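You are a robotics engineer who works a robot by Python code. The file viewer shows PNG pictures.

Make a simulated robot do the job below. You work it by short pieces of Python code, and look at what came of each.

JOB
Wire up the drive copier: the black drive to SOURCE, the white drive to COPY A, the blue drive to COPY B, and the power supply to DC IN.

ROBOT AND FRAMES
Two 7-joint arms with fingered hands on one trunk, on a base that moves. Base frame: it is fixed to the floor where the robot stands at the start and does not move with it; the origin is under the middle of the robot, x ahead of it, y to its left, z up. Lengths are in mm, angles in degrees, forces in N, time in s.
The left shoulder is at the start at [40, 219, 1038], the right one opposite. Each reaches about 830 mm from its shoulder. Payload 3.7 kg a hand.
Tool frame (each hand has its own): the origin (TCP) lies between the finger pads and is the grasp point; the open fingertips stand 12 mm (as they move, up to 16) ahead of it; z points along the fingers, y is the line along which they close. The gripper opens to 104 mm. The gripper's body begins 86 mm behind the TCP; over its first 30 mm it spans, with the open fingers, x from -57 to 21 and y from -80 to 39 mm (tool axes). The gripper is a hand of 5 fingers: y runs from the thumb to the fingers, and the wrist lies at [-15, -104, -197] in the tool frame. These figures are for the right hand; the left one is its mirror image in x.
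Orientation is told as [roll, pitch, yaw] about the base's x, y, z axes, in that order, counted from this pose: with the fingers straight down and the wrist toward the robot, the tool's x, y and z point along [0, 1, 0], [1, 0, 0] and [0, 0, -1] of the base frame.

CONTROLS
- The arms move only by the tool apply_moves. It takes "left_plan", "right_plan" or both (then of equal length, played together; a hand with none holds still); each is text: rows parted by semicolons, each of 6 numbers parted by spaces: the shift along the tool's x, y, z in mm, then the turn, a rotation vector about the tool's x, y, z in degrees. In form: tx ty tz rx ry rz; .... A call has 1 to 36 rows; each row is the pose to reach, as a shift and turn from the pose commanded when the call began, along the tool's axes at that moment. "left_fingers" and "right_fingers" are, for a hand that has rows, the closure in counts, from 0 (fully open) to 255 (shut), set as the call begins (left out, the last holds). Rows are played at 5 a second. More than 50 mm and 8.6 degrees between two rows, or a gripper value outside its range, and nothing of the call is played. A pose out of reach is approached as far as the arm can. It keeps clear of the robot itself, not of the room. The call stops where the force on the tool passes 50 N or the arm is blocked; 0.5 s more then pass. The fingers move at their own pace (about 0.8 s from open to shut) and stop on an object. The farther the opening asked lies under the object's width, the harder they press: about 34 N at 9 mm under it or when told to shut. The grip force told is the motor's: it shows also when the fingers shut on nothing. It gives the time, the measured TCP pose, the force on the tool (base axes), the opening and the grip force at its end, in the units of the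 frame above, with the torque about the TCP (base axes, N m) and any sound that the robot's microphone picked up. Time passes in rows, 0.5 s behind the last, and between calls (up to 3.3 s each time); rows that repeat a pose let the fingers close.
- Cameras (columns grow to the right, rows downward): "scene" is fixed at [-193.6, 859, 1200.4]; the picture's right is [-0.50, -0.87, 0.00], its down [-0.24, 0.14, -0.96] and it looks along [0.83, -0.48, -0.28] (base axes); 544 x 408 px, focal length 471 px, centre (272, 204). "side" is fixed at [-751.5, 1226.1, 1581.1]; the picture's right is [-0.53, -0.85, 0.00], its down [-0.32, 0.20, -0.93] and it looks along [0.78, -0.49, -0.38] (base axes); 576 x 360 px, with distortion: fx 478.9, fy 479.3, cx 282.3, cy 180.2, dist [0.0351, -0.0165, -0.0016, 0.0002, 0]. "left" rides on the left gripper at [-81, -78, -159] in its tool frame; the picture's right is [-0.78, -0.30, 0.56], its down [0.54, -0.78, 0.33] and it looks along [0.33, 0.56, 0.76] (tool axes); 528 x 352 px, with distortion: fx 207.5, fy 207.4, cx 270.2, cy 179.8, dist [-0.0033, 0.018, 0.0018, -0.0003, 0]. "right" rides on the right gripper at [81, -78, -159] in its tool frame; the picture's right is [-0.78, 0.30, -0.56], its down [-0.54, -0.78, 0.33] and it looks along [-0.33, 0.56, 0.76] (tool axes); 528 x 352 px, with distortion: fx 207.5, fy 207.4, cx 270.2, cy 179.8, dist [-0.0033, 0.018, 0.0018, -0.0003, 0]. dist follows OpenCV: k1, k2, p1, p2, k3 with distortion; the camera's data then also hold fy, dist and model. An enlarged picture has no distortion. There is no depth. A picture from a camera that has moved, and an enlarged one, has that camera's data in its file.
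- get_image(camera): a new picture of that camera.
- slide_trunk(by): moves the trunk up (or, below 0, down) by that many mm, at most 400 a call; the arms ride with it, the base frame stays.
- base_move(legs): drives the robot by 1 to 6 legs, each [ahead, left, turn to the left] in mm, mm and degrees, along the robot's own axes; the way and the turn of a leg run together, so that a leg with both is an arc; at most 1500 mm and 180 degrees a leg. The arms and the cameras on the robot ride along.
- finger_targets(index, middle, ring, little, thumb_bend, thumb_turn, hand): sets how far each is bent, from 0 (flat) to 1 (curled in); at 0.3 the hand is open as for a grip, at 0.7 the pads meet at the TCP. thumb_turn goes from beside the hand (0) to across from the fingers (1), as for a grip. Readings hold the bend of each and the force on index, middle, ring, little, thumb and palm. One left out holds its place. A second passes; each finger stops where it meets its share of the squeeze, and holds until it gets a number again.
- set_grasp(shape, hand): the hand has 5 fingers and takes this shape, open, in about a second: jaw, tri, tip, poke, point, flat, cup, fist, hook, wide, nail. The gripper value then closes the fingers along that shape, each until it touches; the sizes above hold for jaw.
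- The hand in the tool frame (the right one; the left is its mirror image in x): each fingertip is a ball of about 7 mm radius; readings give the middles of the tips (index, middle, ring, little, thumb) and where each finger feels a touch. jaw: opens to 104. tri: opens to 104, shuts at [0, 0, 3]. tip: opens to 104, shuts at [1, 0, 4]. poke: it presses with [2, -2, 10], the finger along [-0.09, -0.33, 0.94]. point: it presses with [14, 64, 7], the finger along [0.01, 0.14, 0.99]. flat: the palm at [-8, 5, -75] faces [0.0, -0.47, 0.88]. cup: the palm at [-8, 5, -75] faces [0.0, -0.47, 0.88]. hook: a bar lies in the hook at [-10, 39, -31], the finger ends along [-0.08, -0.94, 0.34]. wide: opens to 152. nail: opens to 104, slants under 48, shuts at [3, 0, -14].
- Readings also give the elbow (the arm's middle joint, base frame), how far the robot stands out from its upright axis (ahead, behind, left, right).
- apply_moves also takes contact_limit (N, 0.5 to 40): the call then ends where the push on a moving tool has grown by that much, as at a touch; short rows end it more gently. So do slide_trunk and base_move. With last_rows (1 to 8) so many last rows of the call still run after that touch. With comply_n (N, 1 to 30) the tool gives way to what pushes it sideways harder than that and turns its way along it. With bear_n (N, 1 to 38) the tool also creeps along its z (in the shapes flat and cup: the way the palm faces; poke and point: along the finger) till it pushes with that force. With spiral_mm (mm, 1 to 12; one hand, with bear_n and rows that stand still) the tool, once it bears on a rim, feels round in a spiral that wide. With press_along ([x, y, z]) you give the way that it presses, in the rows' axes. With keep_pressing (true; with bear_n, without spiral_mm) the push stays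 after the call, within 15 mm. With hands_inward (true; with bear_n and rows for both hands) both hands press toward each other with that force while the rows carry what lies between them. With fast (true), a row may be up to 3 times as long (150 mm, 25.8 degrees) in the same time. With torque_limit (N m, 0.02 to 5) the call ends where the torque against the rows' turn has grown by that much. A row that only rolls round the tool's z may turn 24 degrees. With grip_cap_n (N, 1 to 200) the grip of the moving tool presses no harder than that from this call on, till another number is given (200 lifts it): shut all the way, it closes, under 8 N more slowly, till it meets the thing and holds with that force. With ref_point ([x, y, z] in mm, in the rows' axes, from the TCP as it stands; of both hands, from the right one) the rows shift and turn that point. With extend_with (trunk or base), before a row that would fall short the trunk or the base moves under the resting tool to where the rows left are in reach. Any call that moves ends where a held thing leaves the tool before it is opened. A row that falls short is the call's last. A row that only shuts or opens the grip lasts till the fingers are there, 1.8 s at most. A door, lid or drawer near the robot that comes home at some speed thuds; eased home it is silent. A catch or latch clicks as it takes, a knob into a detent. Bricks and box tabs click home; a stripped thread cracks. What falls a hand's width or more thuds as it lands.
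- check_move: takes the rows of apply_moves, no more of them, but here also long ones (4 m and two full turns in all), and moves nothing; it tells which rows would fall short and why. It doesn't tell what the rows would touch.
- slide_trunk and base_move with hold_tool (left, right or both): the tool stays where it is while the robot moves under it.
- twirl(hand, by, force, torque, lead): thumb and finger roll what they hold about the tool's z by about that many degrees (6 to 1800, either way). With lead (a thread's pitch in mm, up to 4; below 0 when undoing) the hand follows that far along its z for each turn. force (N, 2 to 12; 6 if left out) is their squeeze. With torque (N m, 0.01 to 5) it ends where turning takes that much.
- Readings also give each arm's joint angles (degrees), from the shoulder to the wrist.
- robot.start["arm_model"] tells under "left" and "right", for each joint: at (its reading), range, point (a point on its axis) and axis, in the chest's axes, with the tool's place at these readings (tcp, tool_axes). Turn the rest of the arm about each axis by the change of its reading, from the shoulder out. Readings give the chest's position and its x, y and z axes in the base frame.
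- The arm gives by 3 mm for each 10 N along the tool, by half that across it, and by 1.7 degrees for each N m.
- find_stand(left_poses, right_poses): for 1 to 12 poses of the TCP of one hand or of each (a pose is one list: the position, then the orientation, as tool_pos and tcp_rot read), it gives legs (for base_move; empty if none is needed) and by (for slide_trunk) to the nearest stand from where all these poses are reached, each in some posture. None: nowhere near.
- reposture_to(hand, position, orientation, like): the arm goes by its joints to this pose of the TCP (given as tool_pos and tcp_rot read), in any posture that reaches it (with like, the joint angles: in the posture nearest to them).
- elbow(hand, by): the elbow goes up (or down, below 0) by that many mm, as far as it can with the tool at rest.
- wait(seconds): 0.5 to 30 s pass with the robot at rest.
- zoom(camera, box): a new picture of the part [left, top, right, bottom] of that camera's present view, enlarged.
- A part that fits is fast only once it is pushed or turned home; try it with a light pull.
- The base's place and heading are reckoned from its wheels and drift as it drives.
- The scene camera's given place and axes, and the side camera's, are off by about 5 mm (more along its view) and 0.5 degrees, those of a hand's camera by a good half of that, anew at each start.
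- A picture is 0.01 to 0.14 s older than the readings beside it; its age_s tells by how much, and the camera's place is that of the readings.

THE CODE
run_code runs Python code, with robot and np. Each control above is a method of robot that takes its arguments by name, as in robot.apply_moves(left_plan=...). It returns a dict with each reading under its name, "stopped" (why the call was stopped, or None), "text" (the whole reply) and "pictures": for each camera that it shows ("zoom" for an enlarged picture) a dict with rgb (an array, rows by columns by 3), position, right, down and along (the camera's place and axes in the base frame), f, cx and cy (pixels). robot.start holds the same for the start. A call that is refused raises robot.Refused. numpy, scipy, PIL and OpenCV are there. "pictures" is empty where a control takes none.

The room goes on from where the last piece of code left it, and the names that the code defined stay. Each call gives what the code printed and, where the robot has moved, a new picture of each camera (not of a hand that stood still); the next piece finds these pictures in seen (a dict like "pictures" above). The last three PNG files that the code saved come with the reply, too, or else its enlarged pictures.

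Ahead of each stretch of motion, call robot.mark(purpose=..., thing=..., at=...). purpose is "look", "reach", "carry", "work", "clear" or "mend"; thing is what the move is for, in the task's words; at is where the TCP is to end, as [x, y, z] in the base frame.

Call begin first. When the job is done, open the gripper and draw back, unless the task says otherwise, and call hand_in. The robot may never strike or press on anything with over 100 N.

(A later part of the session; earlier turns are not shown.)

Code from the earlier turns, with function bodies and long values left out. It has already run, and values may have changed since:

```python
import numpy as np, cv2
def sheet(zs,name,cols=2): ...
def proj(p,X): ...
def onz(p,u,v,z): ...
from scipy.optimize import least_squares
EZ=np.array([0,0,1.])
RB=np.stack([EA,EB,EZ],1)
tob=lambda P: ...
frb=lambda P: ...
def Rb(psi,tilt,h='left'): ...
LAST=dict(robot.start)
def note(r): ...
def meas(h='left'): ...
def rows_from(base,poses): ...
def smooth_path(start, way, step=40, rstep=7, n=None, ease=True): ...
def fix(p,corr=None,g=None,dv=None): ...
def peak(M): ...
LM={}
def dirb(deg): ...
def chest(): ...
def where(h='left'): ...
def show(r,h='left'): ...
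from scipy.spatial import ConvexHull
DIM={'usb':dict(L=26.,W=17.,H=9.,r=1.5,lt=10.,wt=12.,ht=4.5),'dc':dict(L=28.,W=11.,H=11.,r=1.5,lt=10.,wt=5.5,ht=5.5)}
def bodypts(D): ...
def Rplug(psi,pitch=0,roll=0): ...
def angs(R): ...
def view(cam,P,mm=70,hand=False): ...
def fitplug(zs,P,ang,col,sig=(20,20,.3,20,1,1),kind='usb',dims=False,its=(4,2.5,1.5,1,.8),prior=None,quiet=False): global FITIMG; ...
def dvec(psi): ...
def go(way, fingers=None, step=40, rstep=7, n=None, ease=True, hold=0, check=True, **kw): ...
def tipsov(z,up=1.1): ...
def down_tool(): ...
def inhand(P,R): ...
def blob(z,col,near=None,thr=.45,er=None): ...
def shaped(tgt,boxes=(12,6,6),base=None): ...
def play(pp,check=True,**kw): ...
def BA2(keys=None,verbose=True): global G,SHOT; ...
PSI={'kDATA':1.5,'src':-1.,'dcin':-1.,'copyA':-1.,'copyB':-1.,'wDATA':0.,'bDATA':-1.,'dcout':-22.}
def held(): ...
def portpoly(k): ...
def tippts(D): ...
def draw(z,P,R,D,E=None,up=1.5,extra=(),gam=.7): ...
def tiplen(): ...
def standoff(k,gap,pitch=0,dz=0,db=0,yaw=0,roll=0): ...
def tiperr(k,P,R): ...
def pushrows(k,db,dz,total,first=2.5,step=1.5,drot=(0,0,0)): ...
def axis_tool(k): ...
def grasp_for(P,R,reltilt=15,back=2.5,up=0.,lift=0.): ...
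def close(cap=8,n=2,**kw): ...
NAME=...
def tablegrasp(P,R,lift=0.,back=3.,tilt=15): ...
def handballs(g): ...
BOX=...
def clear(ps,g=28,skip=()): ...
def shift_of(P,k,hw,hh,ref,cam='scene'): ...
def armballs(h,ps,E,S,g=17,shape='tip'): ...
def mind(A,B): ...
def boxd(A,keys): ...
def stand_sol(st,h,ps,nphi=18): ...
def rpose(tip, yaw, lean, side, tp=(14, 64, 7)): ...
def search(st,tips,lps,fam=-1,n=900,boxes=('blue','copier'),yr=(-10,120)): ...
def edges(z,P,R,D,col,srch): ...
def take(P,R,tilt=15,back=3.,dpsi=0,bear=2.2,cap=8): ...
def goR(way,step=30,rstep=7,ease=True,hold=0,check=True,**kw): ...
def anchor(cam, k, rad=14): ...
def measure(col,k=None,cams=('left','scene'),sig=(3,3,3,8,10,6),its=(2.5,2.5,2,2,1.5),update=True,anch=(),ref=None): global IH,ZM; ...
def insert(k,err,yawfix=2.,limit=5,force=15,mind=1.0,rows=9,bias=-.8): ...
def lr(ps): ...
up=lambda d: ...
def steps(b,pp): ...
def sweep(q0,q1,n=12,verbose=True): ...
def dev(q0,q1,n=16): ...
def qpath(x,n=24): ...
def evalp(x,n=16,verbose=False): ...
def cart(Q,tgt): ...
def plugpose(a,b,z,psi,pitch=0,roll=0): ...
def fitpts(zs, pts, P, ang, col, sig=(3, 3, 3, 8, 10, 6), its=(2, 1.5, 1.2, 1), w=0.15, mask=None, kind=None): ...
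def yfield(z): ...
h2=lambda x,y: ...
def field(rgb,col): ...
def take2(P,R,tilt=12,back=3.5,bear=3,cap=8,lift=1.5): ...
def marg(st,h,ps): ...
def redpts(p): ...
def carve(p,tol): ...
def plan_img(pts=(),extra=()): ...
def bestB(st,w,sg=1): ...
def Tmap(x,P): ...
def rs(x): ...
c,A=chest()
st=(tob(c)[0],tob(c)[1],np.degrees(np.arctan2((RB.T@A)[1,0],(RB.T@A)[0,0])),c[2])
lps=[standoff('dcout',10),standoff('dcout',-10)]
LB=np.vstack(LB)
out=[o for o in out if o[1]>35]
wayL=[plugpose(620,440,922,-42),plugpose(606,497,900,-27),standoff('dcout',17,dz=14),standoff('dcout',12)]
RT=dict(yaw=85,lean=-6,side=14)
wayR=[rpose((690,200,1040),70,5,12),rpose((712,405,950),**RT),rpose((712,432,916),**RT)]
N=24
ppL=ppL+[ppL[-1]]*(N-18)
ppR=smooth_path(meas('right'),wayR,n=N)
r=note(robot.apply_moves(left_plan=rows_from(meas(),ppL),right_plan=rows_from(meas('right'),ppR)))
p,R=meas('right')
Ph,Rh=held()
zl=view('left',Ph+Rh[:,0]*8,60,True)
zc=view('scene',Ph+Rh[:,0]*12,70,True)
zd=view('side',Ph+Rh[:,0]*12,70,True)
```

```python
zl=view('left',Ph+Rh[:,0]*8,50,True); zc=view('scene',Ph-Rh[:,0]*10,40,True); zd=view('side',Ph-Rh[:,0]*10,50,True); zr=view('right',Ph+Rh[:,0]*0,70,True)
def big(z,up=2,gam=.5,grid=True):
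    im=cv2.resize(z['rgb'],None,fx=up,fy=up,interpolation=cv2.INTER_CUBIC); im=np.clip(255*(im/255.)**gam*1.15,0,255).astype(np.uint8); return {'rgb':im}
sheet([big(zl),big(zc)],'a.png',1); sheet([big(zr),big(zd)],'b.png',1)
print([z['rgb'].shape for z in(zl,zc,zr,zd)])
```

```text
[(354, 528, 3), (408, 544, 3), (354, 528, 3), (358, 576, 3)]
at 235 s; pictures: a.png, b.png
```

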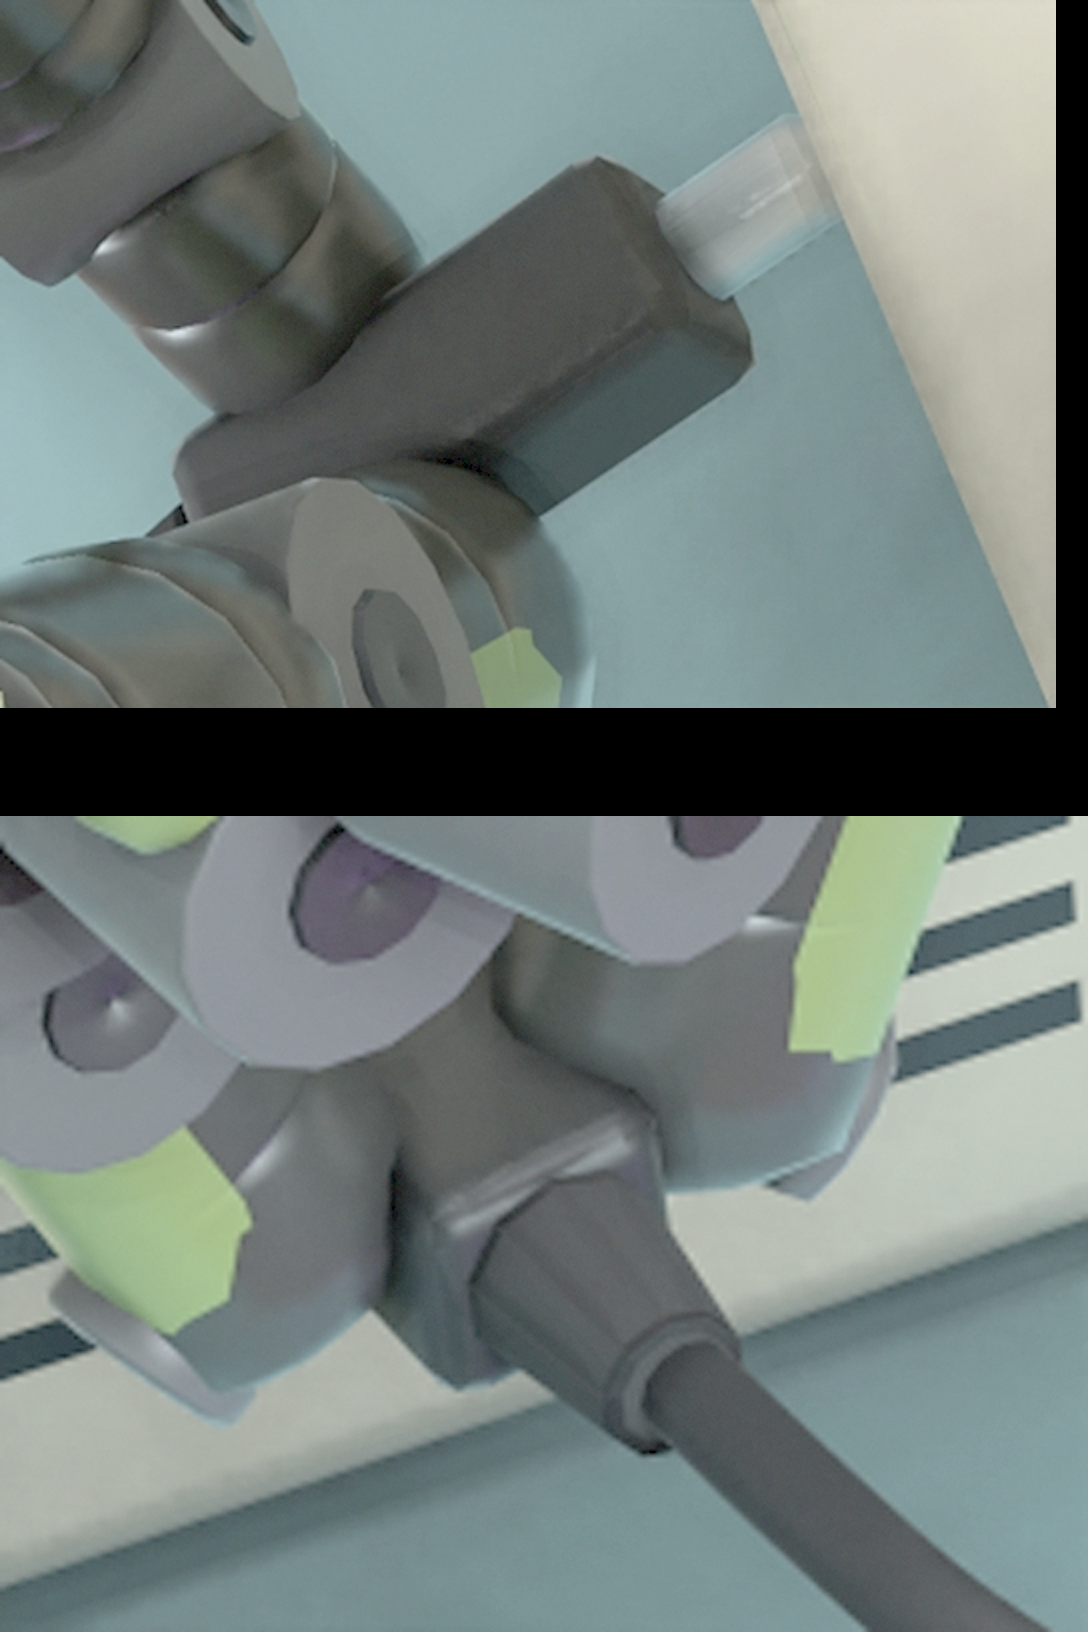

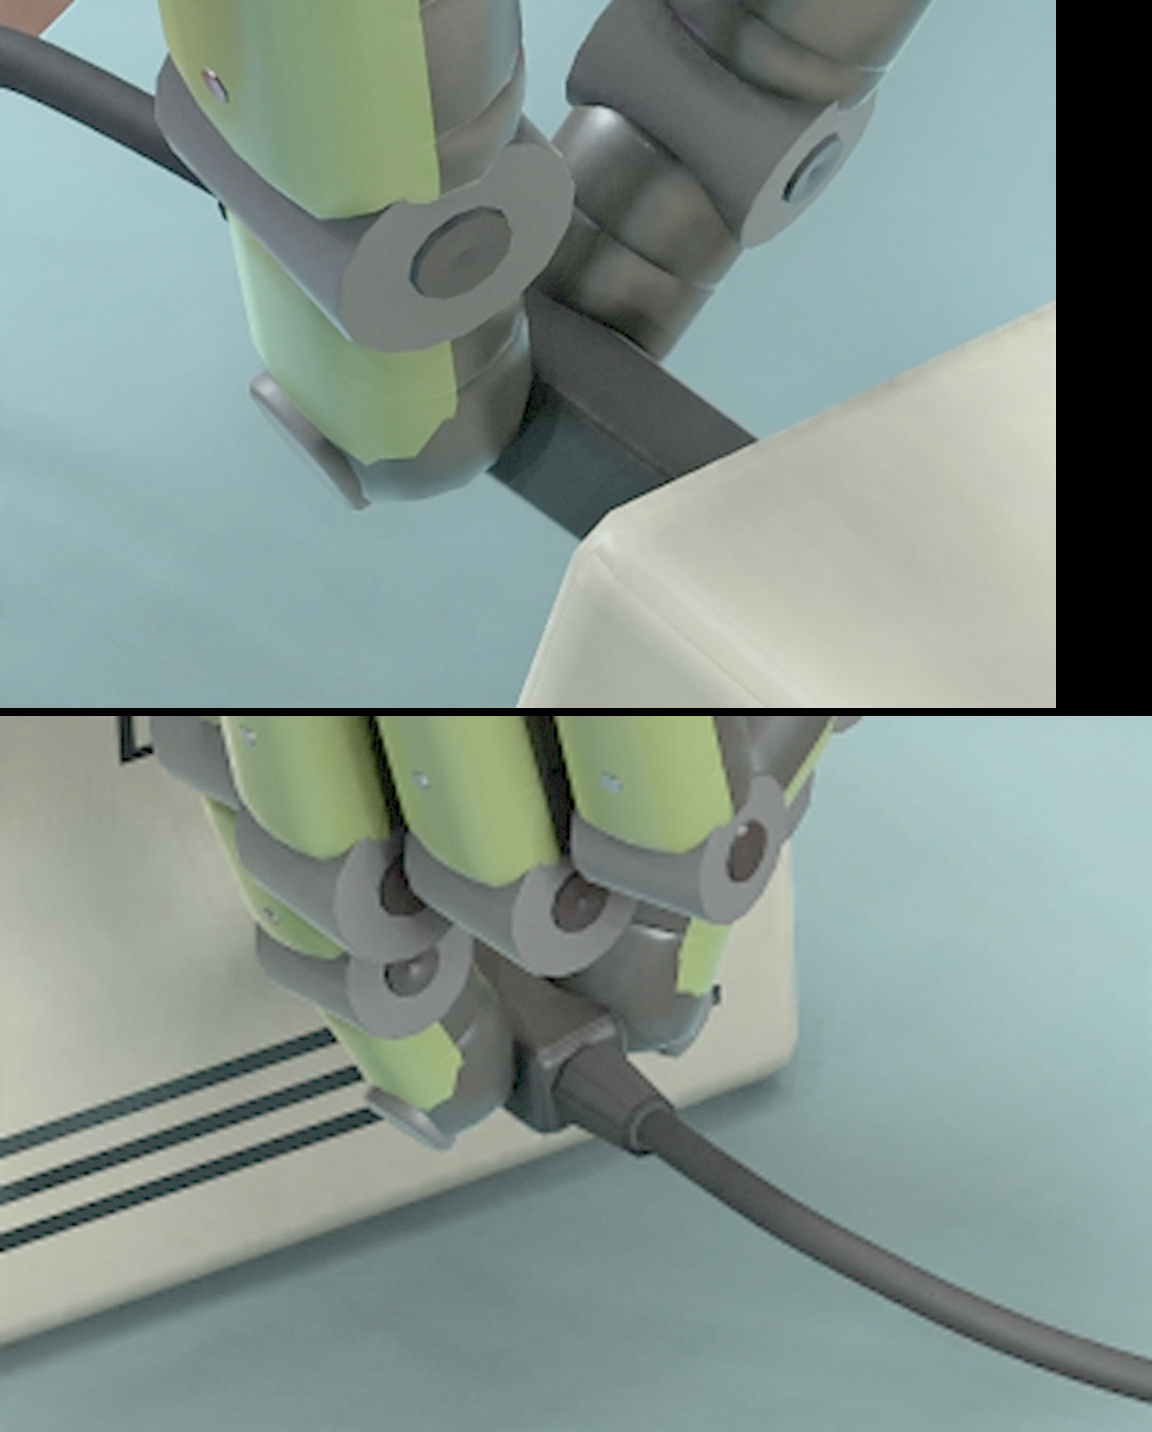

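```python
def sdist(q,W,pts):
    uv=proj(q,W); eq=ConvexHull(uv).equations; return (np.array(pts,float)@eq[:,:2].T+eq[:,2]).max(1)
def H2(L,dy=0,up=2): return [((x+.5)/up-.5,(y-dy+.5)/up-.5) for x,y in L]
def fitman(items,P,ang,sig=(4,4,4,10,15,5),dims=True,extra=None):
    # items: (picture, offset sigma, {'body':pts,'pin':pts,'rel':pt,'tip':pt})
    D0=DIM['dc']; n=len(items); x0=np.r_[tob(P),ang,D0['L'],D0['W'],D0['r'],D0['wt'],D0.get('lr',10),D0['lt'],np.zeros(2*n)]
    sg=np.r_[sig,[1,.5,.5,.5,2,1] if dims else [.01]*6,np.repeat([it[1] for it in items],2)]; qs=[fix(it[0]) for it in items]
    def un(x): return frb(x[:3]),Rplug(*x[3:6]),{**D0,'L':x[6],'W':x[7],'H':x[7],'r':x[8],'wt':x[9],'ht':x[9],'lr':x[10],'lt':x[11]}
    def res(x):
        P,R,D=un(x); r=[(x-x0)/sg]
        for i,(q,(z,_,d)) in enumerate(zip(qs,items)):
            Pi=P+x[12+2*i]*q['right']+x[13+2*i]*q['down']; sc=q['f']/np.linalg.norm(P-q['position'])*.15
            if 'body' in d: r.append(sdist(q,Pi+bodypts(D)@R.T,d['body'])/sc)
            if 'pin' in d: r.append(sdist(q,Pi+tippts(D)@R.T,d['pin'])/sc)
            if 'rel' in d: r.append((proj(q,Pi-R[:,0]*(D['L']/2+D['lr']))[0]-d['rel'][0])/sc)
            if 'tip' in d: r.append((proj(q,Pi+R[:,0]*(D['L']/2+D['lt']))[0]-d['tip'][0])/sc)
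        return np.concatenate(r)
    s=least_squares(res,x0,x_scale=np.minimum(sg,1),loss='soft_l1',f_scale=2); x=s.x; sd=np.sqrt(np.diag(np.linalg.inv(s.jac.T@s.jac)))
    P,R,D=un(x); print('plug',np.round(x[:12],2).tolist(),'sd',np.round(sd[:6],2).tolist(),'off',np.round(x[12:],1).tolist(),'max res',np.round(np.abs(s.fun[len(x0):]).max()*.15,2))
    global FITIMG; FITIMG=[draw(it[0],P+x[12+2*i]*qs[i]['right']+x[13+2*i]*qs[i]['down'],R,D,None,1.1,gam=.6) for i,it in enumerate(items)]
    return P,R,D
items=[(zl,.01,{'body':H2([(575,166),(500,212),(425,262),(597,157),(630,176),(660,196),(752,350),(750,366),(738,383),(640,449),(545,512),(176,462),(183,445),(180,490),(745,322)]),'pin':H2([(668,195),(720,157),(778,117),(738,293),(780,263),(828,229)])}),
 (zc,.7,{'body':H2([(375,1312),(420,1358),(455,1387),(490,1382),(660,1146),(655,1116)],816),'rel':H2([(674,1382)],816)}),
 (zr,1.5,{'body':H2([(660,368),(755,439),(490,470),(582,540)])}),
 (zd,1.,{'body':H2([(505,1106),(545,1132),(626,1038)],716),'rel':H2([(648,1127)],716)})]
P,R,D=fitman(items,Ph,angs(Rh)); print(tiperr('dcout',P,R),inhand(P,R)[0]); sheet(FITIMG,'a.png')
```

```text
plug [611.38, 503.36, 842.51, -16.97, 1.64, -1.83, 27.14, 10.41, 2.03, 5.56, 9.75, 10.0] sd [0.12, 0.27, 0.45, 0.32, 0.53, 1.48] off [0.0, 0.0, -0.5, 0.0, -1.0, -0.4, -0.1, -0.0] max res 0.57
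[-9.11, 2.06, -2.04, 5.16, 1.64, -1.83] [-6.1 -0.8  7.8]
at 235 s; pictures: a.png
```

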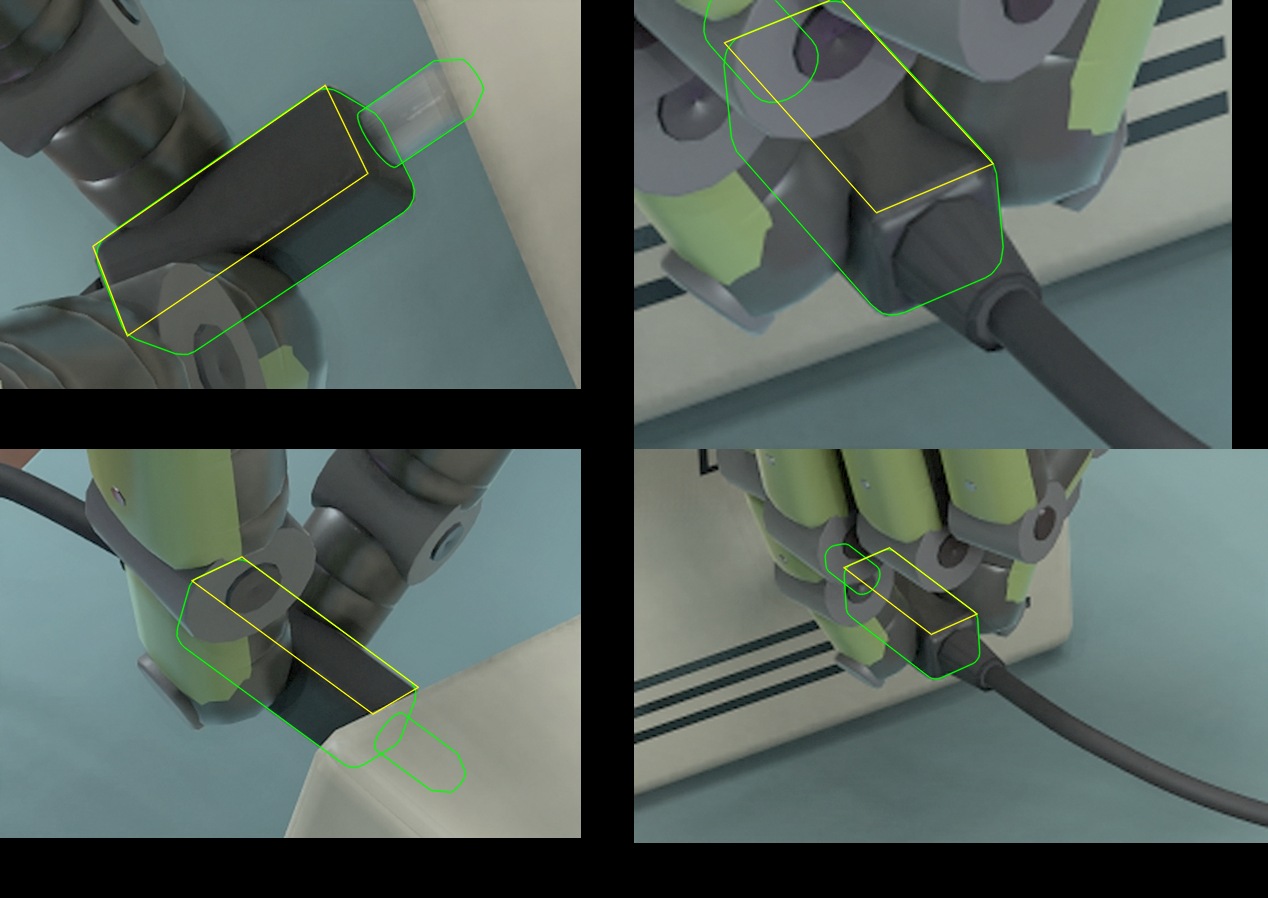

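```python
IH=inhand(P,R); DIM['dc'].update(L=27.2,W=10.4,H=10.4,r=2.0,lr=9.8)
NAME['dcout']="the power supply's DC OUT"; NAME['dcin']='DC IN'
robot.mark(purpose='work',thing='hold the power supply down',at=[float(v) for v in rpose((712,432,896),**RT)[0]])
r=goR([rpose((712,432,902),**RT),rpose((712,432,890),**RT)],step=5,ease=False,contact_limit=3)
Rr_=meas('right')[1]; dn=[float(v) for v in Rr_.T@np.array([0,0,-1.])]
r=goR([],hold=6,check=False,bear_n=16,press_along=dn,keep_pressing=True)
print(r['text'].split('\n')[-1]); print(where())
```

```text
R None tip [711.7 428.2 895.1] F [ 1.   0.3 -0.2] [0.0, 0.0, 0.1, 0.0, 0.0, 0.0] [70.5, 9.1, -90.4, 67.0, 110.9, -38.7, -41.6]
R None tip [712.1 429.6 889.7] F [-0.7 -5.3 14.7] [14.1, 0.0, 0.0, 0.1, 0.0, 0.0] [67.5, 8.8, -88.1, 64.9, 112.0, -38.6, -46.1]
chest axes: [[0.8971, 0.4419, -0.0011], [-0.4419, 0.8971, 0.0002], [0.0011, 0.0003, 1.0]]
[604.6 503.9 848.9 -20.8   3.3   0.1]
at 238 s; pictures: scene, right, side
```

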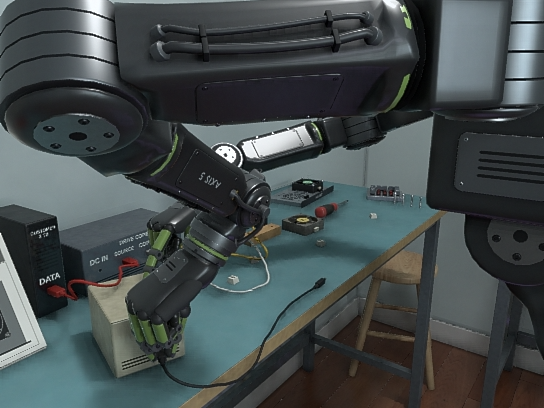

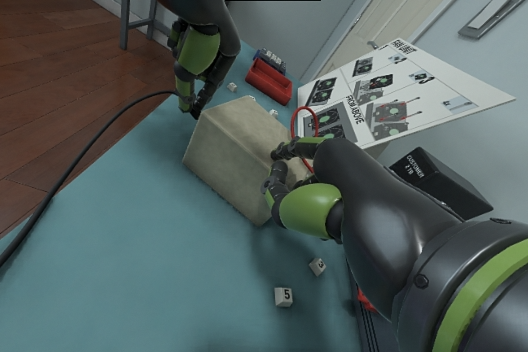

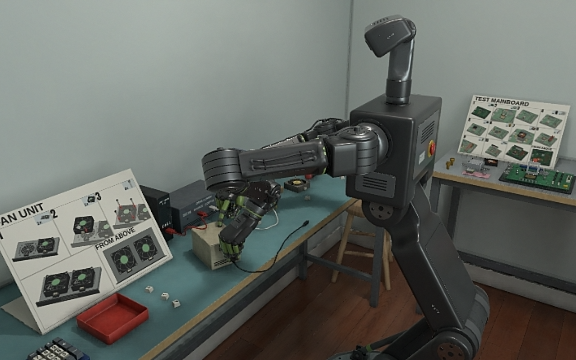

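```python
Ph,Rh=held(); print(tiperr('dcout',Ph,Rh))
zl2=view('left',Ph+Rh[:,0]*8,50,True); zc2=view('scene',Ph-Rh[:,0]*10,40,True)
# the supply's top front edge in the old and new hand pictures
def edge_line(z):
    g=z['rgb'][...,0].astype(float); out=[]
    for v in (10,200,260,330):
        row=cv2.GaussianBlur(g,(0,0),1.)[v]; d=np.gradient(row); i=300+d[300:-3].argmax(); out.append(tob(onz(fix(z),i,v,887.5)-LM['dcout']['P']))
    return [(round(float(o@dvec(PSI['dcout'])),1),round(float(o@dvec(PSI['dcout']+90)),1)) for o in out]
print(edge_line(zl),edge_line(zl2))
a,b,yaw,ha,hb,top=BOX['psu']; Pp=LM['dcout']['P']; lft=dirb(PSI['dcout']+90)
cs=[view('left',Pp+lft*s_*49+EZ*43,40) for s_ in(1,-1)]
ex=[np.array([Pp+lft*49+EZ*43.5+dirb(PSI['dcout'])*30,Pp+lft*49+EZ*43.5,Pp-lft*49+EZ*43.5,Pp-lft*49+EZ*43.5+dirb(PSI['dcout'])*30,Pp-lft*49+EZ*43.5,Pp-lft*49-EZ*44])]
sheet([draw(z,Ph,Rh,DIM['dc'],None,1.1,gam=.6) for z in (zl2,zc2)]+[draw(z,None,None,None,None,1.1,extra=ex,gam=1) for z in cs],'a.png')
```

```text
[-8.88, -0.63, -3.03, 5.16, 1.64, -1.83]
[(1.1, -13.3), (1.2, -28.5), (1.2, -32.9), (1.2, -37.9)] [(0.7, -14.0), (0.8, -29.2), (-7.5, -29.6), (0.8, -38.7)]
at 238 s; pictures: a.png
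```

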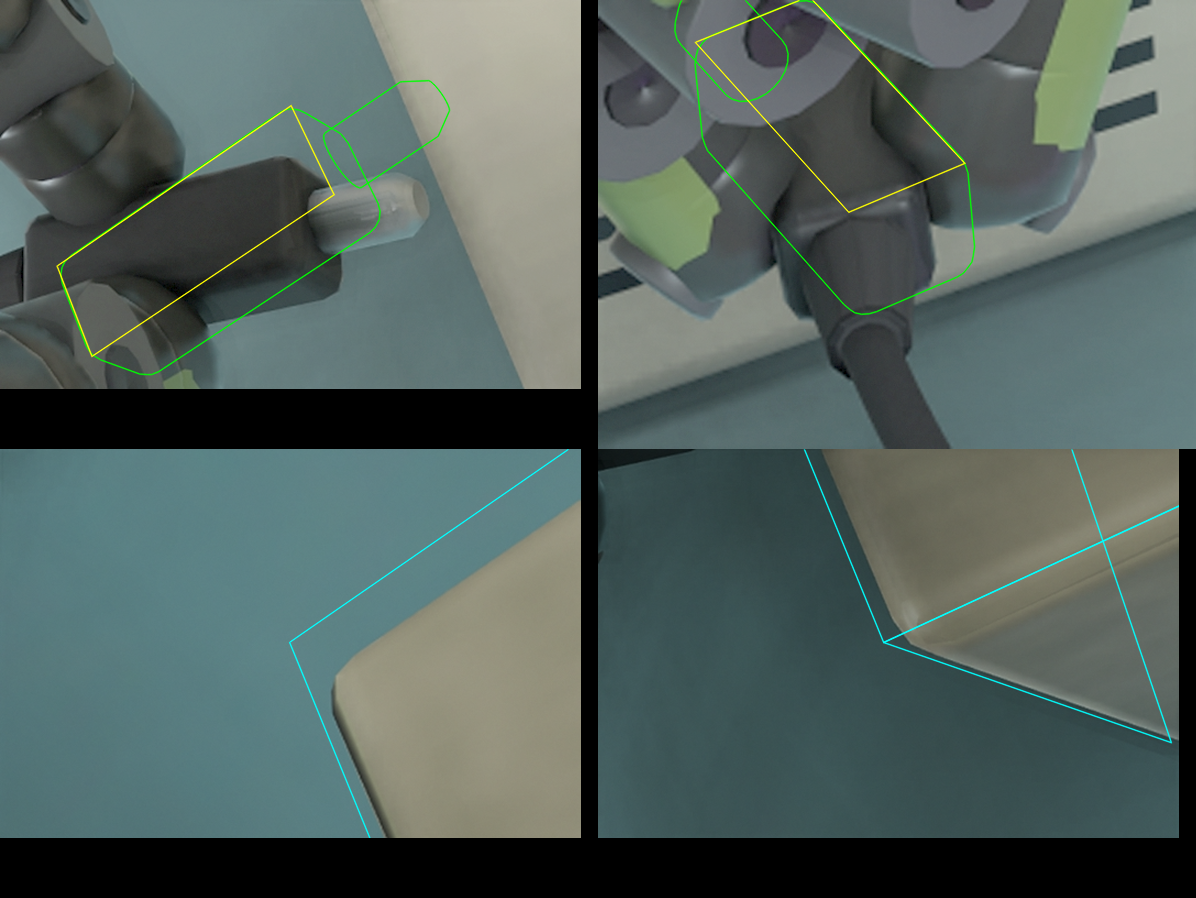

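```python
print('\n'.join(l for l in r['text'].split('\n') if l.startswith('left')))
zl=zl2; zc=zc2
sheet([big(zl),big(zc)],'a.png',1)
```

```text
left_tool_pos: [351.1, 704.4, 848.9]
left_tcp_rot: [-3.3, -0.1, 92.9]
left_contact_force: [-0.2, 0.0, -0.8]
left_mean force: [0.17, -0.03, -0.19]
left_torque: [-0.01, 0.0, 0.01]
left_finger_gap: 2.8
left_finger_force: 24.0
left_shape: tip
left_bend: [0.68, 1.0, 1.0, 1.0, 0.67, 1.0]
left_finger forces: [24.7, 0.1, 0.1, 0.1, 24.7, 0.0]
left_fingertips: [[-0.6, 8.3, 3.9], [7.6, -1.9, -59.0], [26.3, -3.9, -65.9], [36.6, -4.7, -69.4], [3.1, -10.1, 2.3]]
left_touch: [[0.5, 4.8, 3.7], -, -, -, [1.2, -6.4, 3.3]]
left_joint angles: [88.4, 48.4, -125.7, 125.0, -134.3, 93.2, -24.3]
left_elbow: [177.3, 802.9, 1195.0]
at 238 s; pictures: a.png
```

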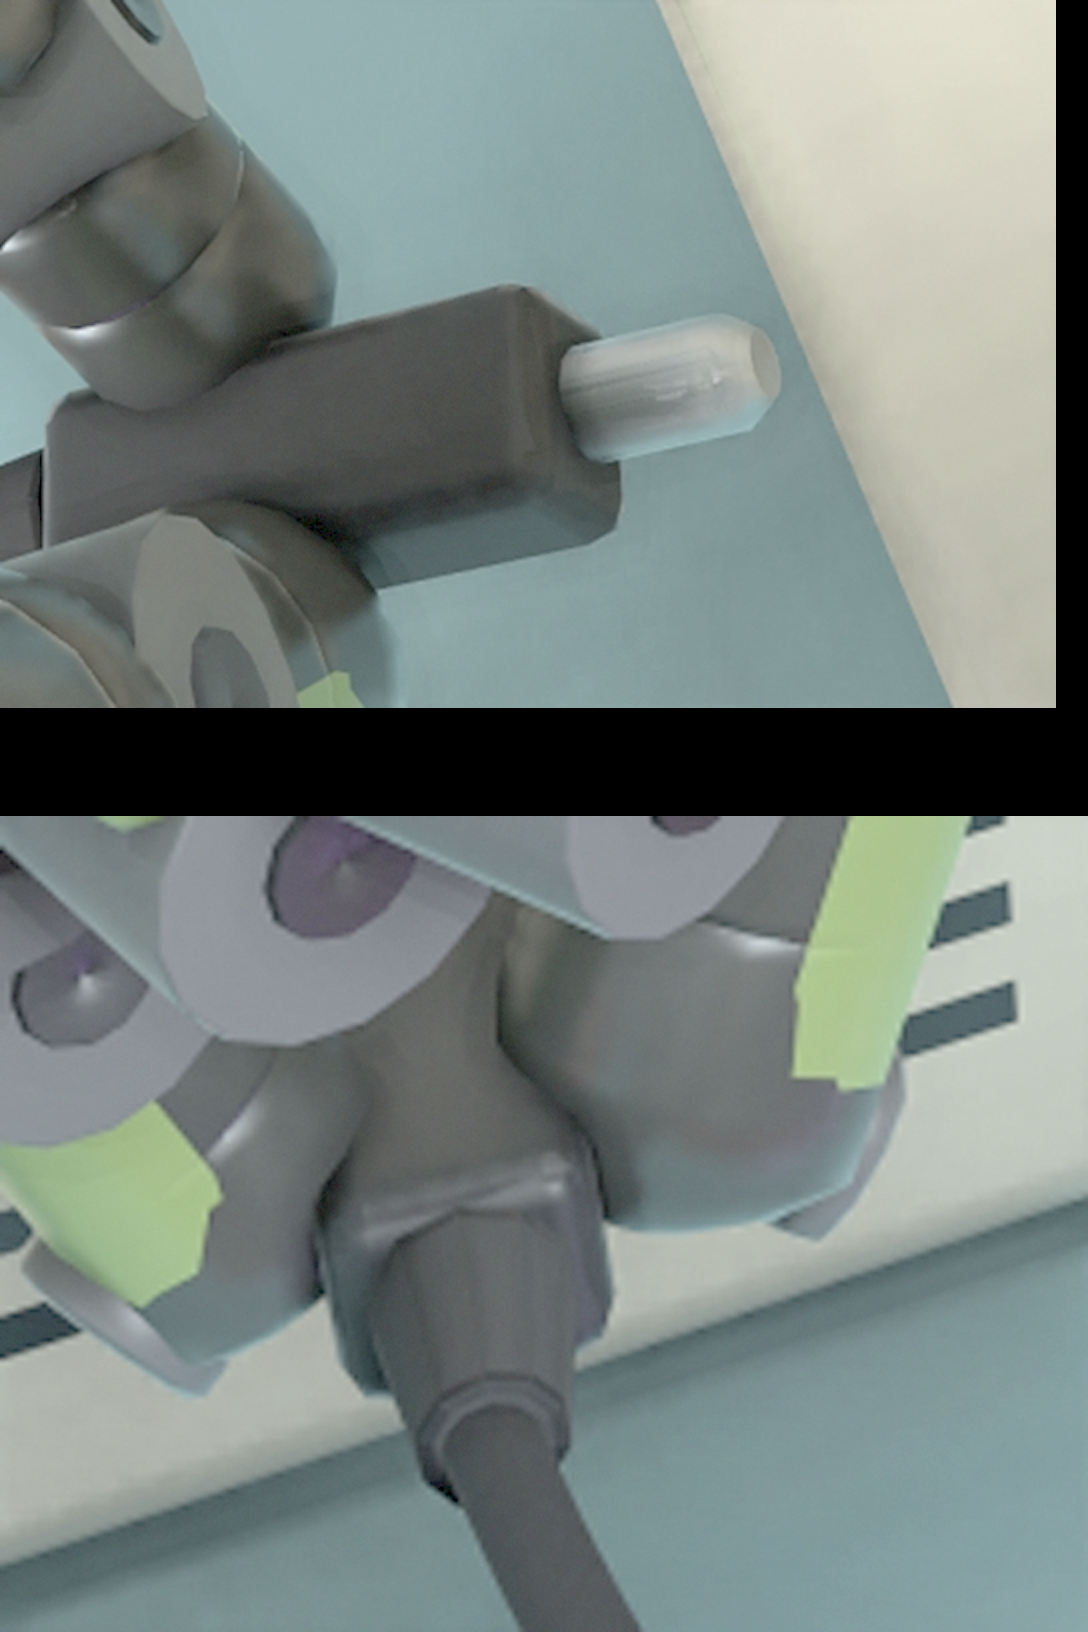

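```python
items=[(zl,.01,{'body':H2([(330,326),(420,303),(495,286),(520,286),(560,309),(598,333),(621,470),(620,505),(614,530),(590,544),(480,568),(385,588),(62,404),(48,430),(44,490),(43,545)]),'pin':H2([(590,340),(660,325),(722,314),(625,458),(690,445),(750,431),(752,327),(773,400)]),'tip':H2([(764,365)])}),
 (zc,.7,{'body':H2([(342,1358),(366,1392),(385,1396),(590,1342),(610,1320),(606,1250)],816),'rel':H2([(497,1442)],816)})]
P,R,D=fitman(items,Ph,[-38,0,0],sig=(6,6,4,15,15,5)); print(tiperr('dcout',P,R),inhand(P,R)[0]); sheet(FITIMG,'a.png')
IH=inhand(P,R)
Sr=stand_sol(st,'right',meas('right'),6)[1]; Ar=armballs('right',meas('right'),tob(LAST['right_elbow']),Sr,40,'point')
for g_,yw in((6,0),(-10,0),(-10,-6)):
    p_=standoff('dcout',g_,yaw=yw); s,S=stand_sol(st,'left',p_,36); s=s[(s[:,5]>0)&(s[:,2]<0)&(s[:,0]>0)]; Al=armballs('left',p_,s[0,8:],S)
    dd=np.linalg.norm(Al[:,None,:3]-Ar[None,:,:3],axis=2)-Al[:,None,3]-Ar[None,:,3]; i,j=np.unravel_index(dd.argmin(),dd.shape)
    print(g_,yw,np.round(s[0,:8]),round(dd.min()),np.round(Al[i]),np.round(Ar[j]),clear(p_,5))
```

```text
plug [607.7, 501.8, 843.34, -37.44, 2.0, -4.05, 27.51, 10.64, 2.25, 5.62, 9.98, 9.25] sd [0.14, 0.34, 0.58, 0.49, 1.49, 1.81] off [-0.0, 0.0, -0.5, -0.2] max res 0.19
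[-12.58, -9.11, -1.06, -15.31, 2.0, -4.05] [-3.3 -0.9  5.8]
6 0 [  92.   39. -128.  119. -119.   98.  -11.   17.] 36 [ 679.  397. 1017.   23.] [719. 377. 965.  10.] {'thumb-psu': 12.6}
-10 0 [  92.   38. -127.  115. -118.   97.  -12.   18.] 25 [ 694.  391. 1017.   23.] [732. 358. 971.  20.] {'index-psu': 9.2, 'thumb-psu': -3.4}
-10 -6 [  92.   40. -127.  118. -123.   96.  -17.   19.] 29 [ 684.  387. 1017.   23.] [732. 358. 971.  20.] {'index-psu': 6.8, 'thumb-psu': -0.2}
at 238 s; pictures: a.png
```

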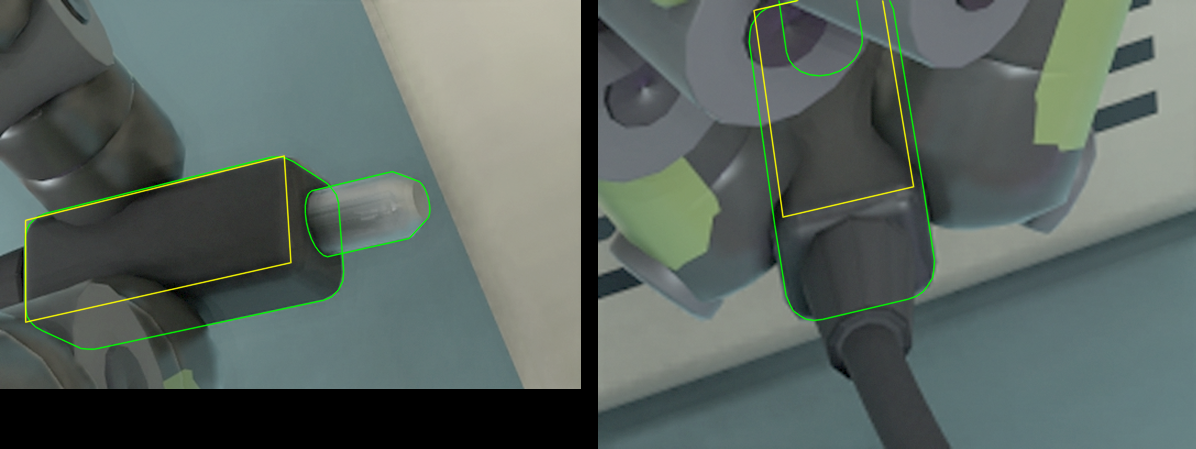

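```python
DIM['dc'].update(L=27.3,W=10.5,H=10.5,r=2.1,lt=9.4,lr=9.9)
robot.mark(purpose='carry',thing='the power lead\'s plug to the power supply\'s DC OUT',at=[float(v) for v in standoff('dcout',4,yaw=-3,pitch=2.5,db=-.3,roll=-3)[0]])
r=go([standoff('dcout',4,yaw=-3,pitch=2.5,db=-.3,roll=-3)],step=3,rstep=3,hold=1); print(r['right_contact_force'])
Ph,Rh=held(); print(tiperr('dcout',Ph,Rh))
zl=view('left',Ph+Rh[:,0]*6,50,True); zc=view('scene',Ph-Rh[:,0]*10,40,True)
sheet([draw(z,Ph,Rh,DIM['dc'],None,2,gam=.5) for z in (zl,zc)],'a.png',1)
```

```text
t 240.1 stopped None | a b z psi tilt roll [614.7 504.  850.9  -8.7   3.9   0.9] F [0.3 0.9 0. ] T [0.02, -0.01, -0.01]
  gap 3.3 grip 24.3 [24.0, 0.1, 0.0, 0.0, 23.9, 0.1] tips [-0.6, 8.3, 3.9] [-4.4, -10.7, 2.8] q [86.5, 45.1, -121.3, 119.5, -126.4, 97.4, -16.8] elbow [ 498.2  649.  1188.9]
  >> ["left joints allow a turn about the tool's z of: [50.0, -220.0]"]
[0.0, -2.8, 16.4]
[-2.9, 0.63, 1.09, -3.25, 2.34, -3.11]
at 240 s; pictures: scene, left, side, a.png
```

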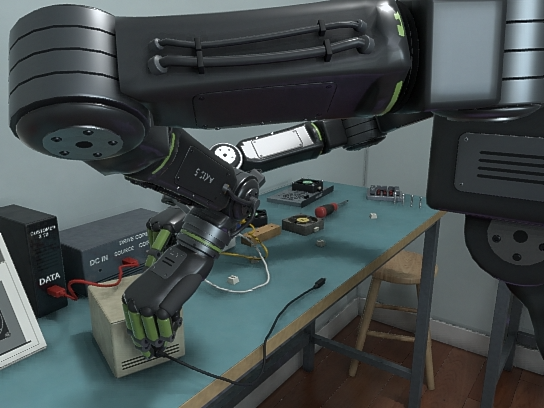

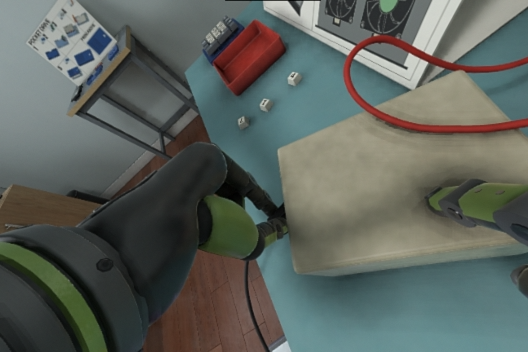

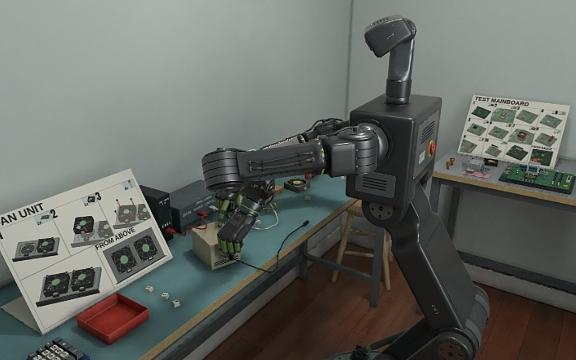

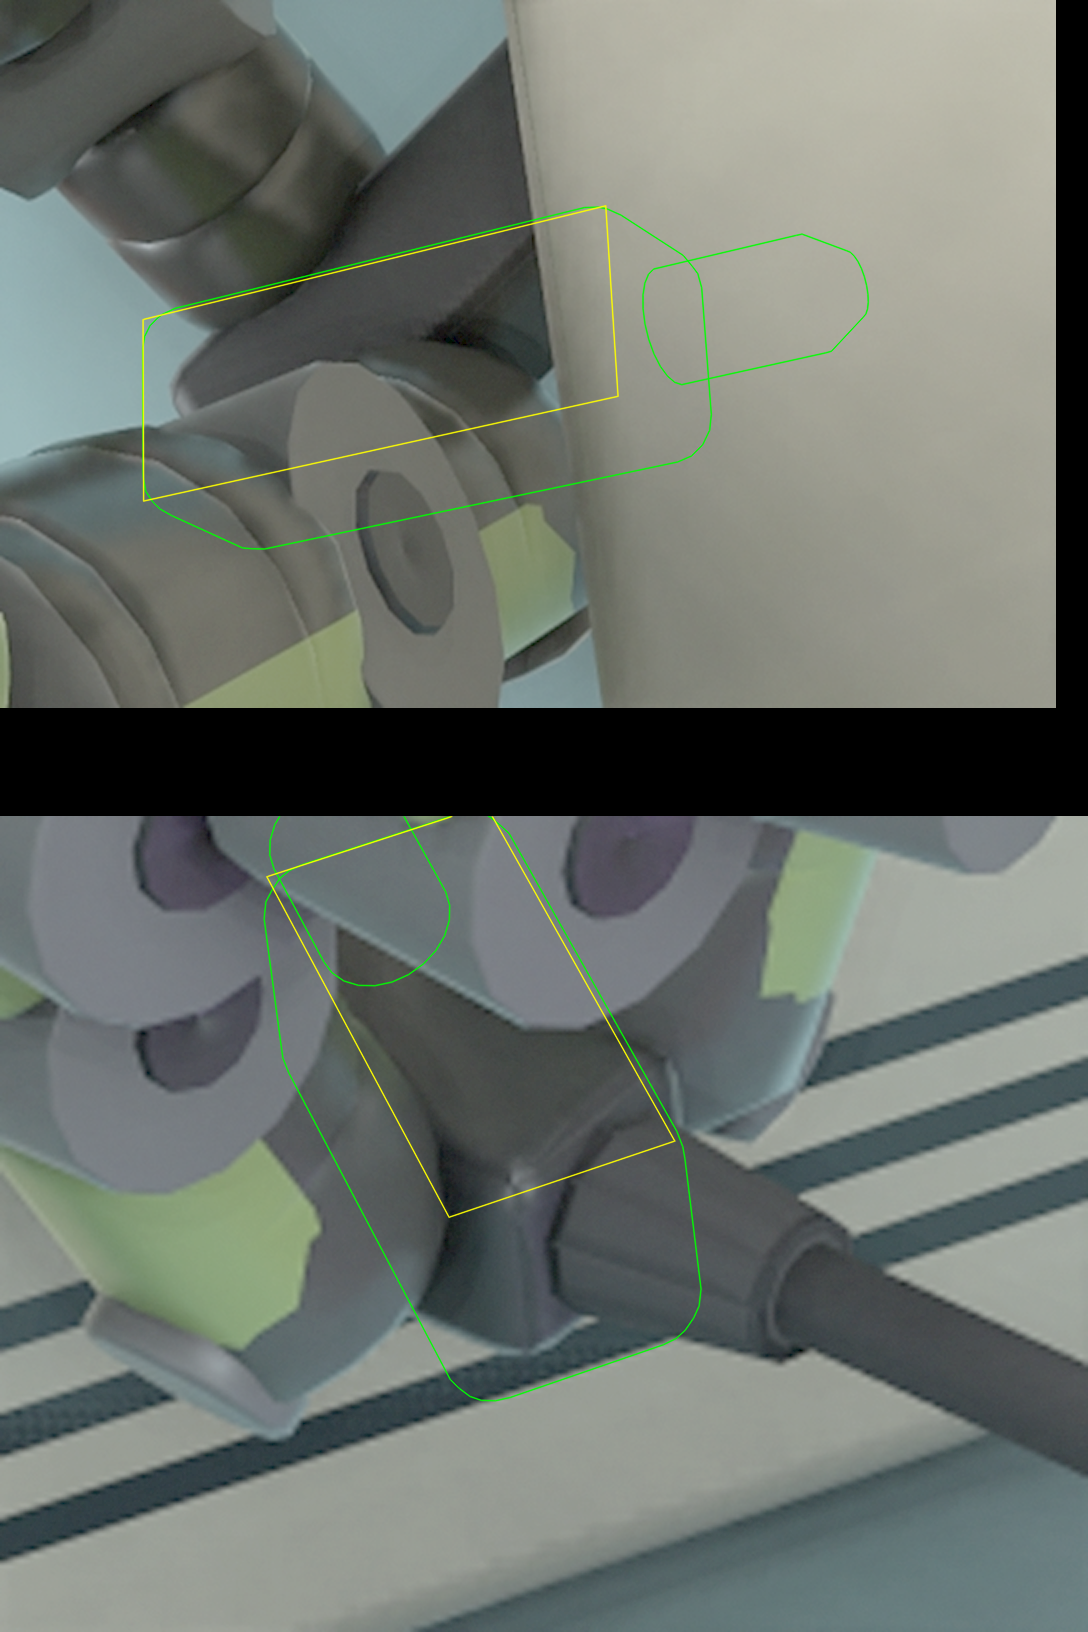

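```python
Rrel=(RB@Rb(-20.8,3.3)).T@Rplug(-20.8,1.8,0)
IH=(np.array([-4.8,-.9,6.8]),Rrel)
tg=standoff('dcout',7,pitch=2.5,db=-.3)
robot.mark(purpose='mend',thing='steady the power plug in the pinch',at=[float(v) for v in tg[0]])
r=go([tg],step=3,rstep=3.5,hold=2,fingers=255,grip_cap_n=11); print(r['right_contact_force'],[l for l in r['text'].split('\n') if l.startswith(('left_touch','left_bend'))])
Ph,Rh=held(); print(tiperr('dcout',Ph,Rh))
zl=view('left',Ph+Rh[:,0]*6,50,True); zc=view('scene',Ph-Rh[:,0]*10,40,True)
sheet([draw(z,Ph,Rh,DIM['dc'],None,2,gam=.5) for z in (zl,zc)],'a.png',1)
```

```text
t 241.6 stopped None | a b z psi tilt roll [609.3 506.2 850.5 -21.9   3.8   0.3] F [ 1.4 -0.2  0.6] T [-0.0, -0.03, -0.05]
  gap 3.9 grip 10.8 [10.6, 0.1, 0.0, 0.0, 10.6, 0.1] tips [-1.1, 9.2, 4.5] [-0.7, -12.5, 3.4] q [88.5, 49.1, -125.5, 125.0, -135.5, 92.6, -25.7] elbow [ 482.2  667.1 1195. ]
  >> ["left joints allow a turn about the tool's z of: [40.0, -240.0]"]
[0.1, -1.2, 16.8] ['left_bend: [0.67, 1.0, 1.0, 1.0, 0.67, 1.0]', 'left_touch: [[-0.6, 4.0, 4.4], -, -, -, [-0.5, -6.1, 2.8]]']
[-7.28, 1.03, -0.27, 0.22, 2.3, 0.3]
at 242 s; pictures: scene, right, left, side, a.png
```

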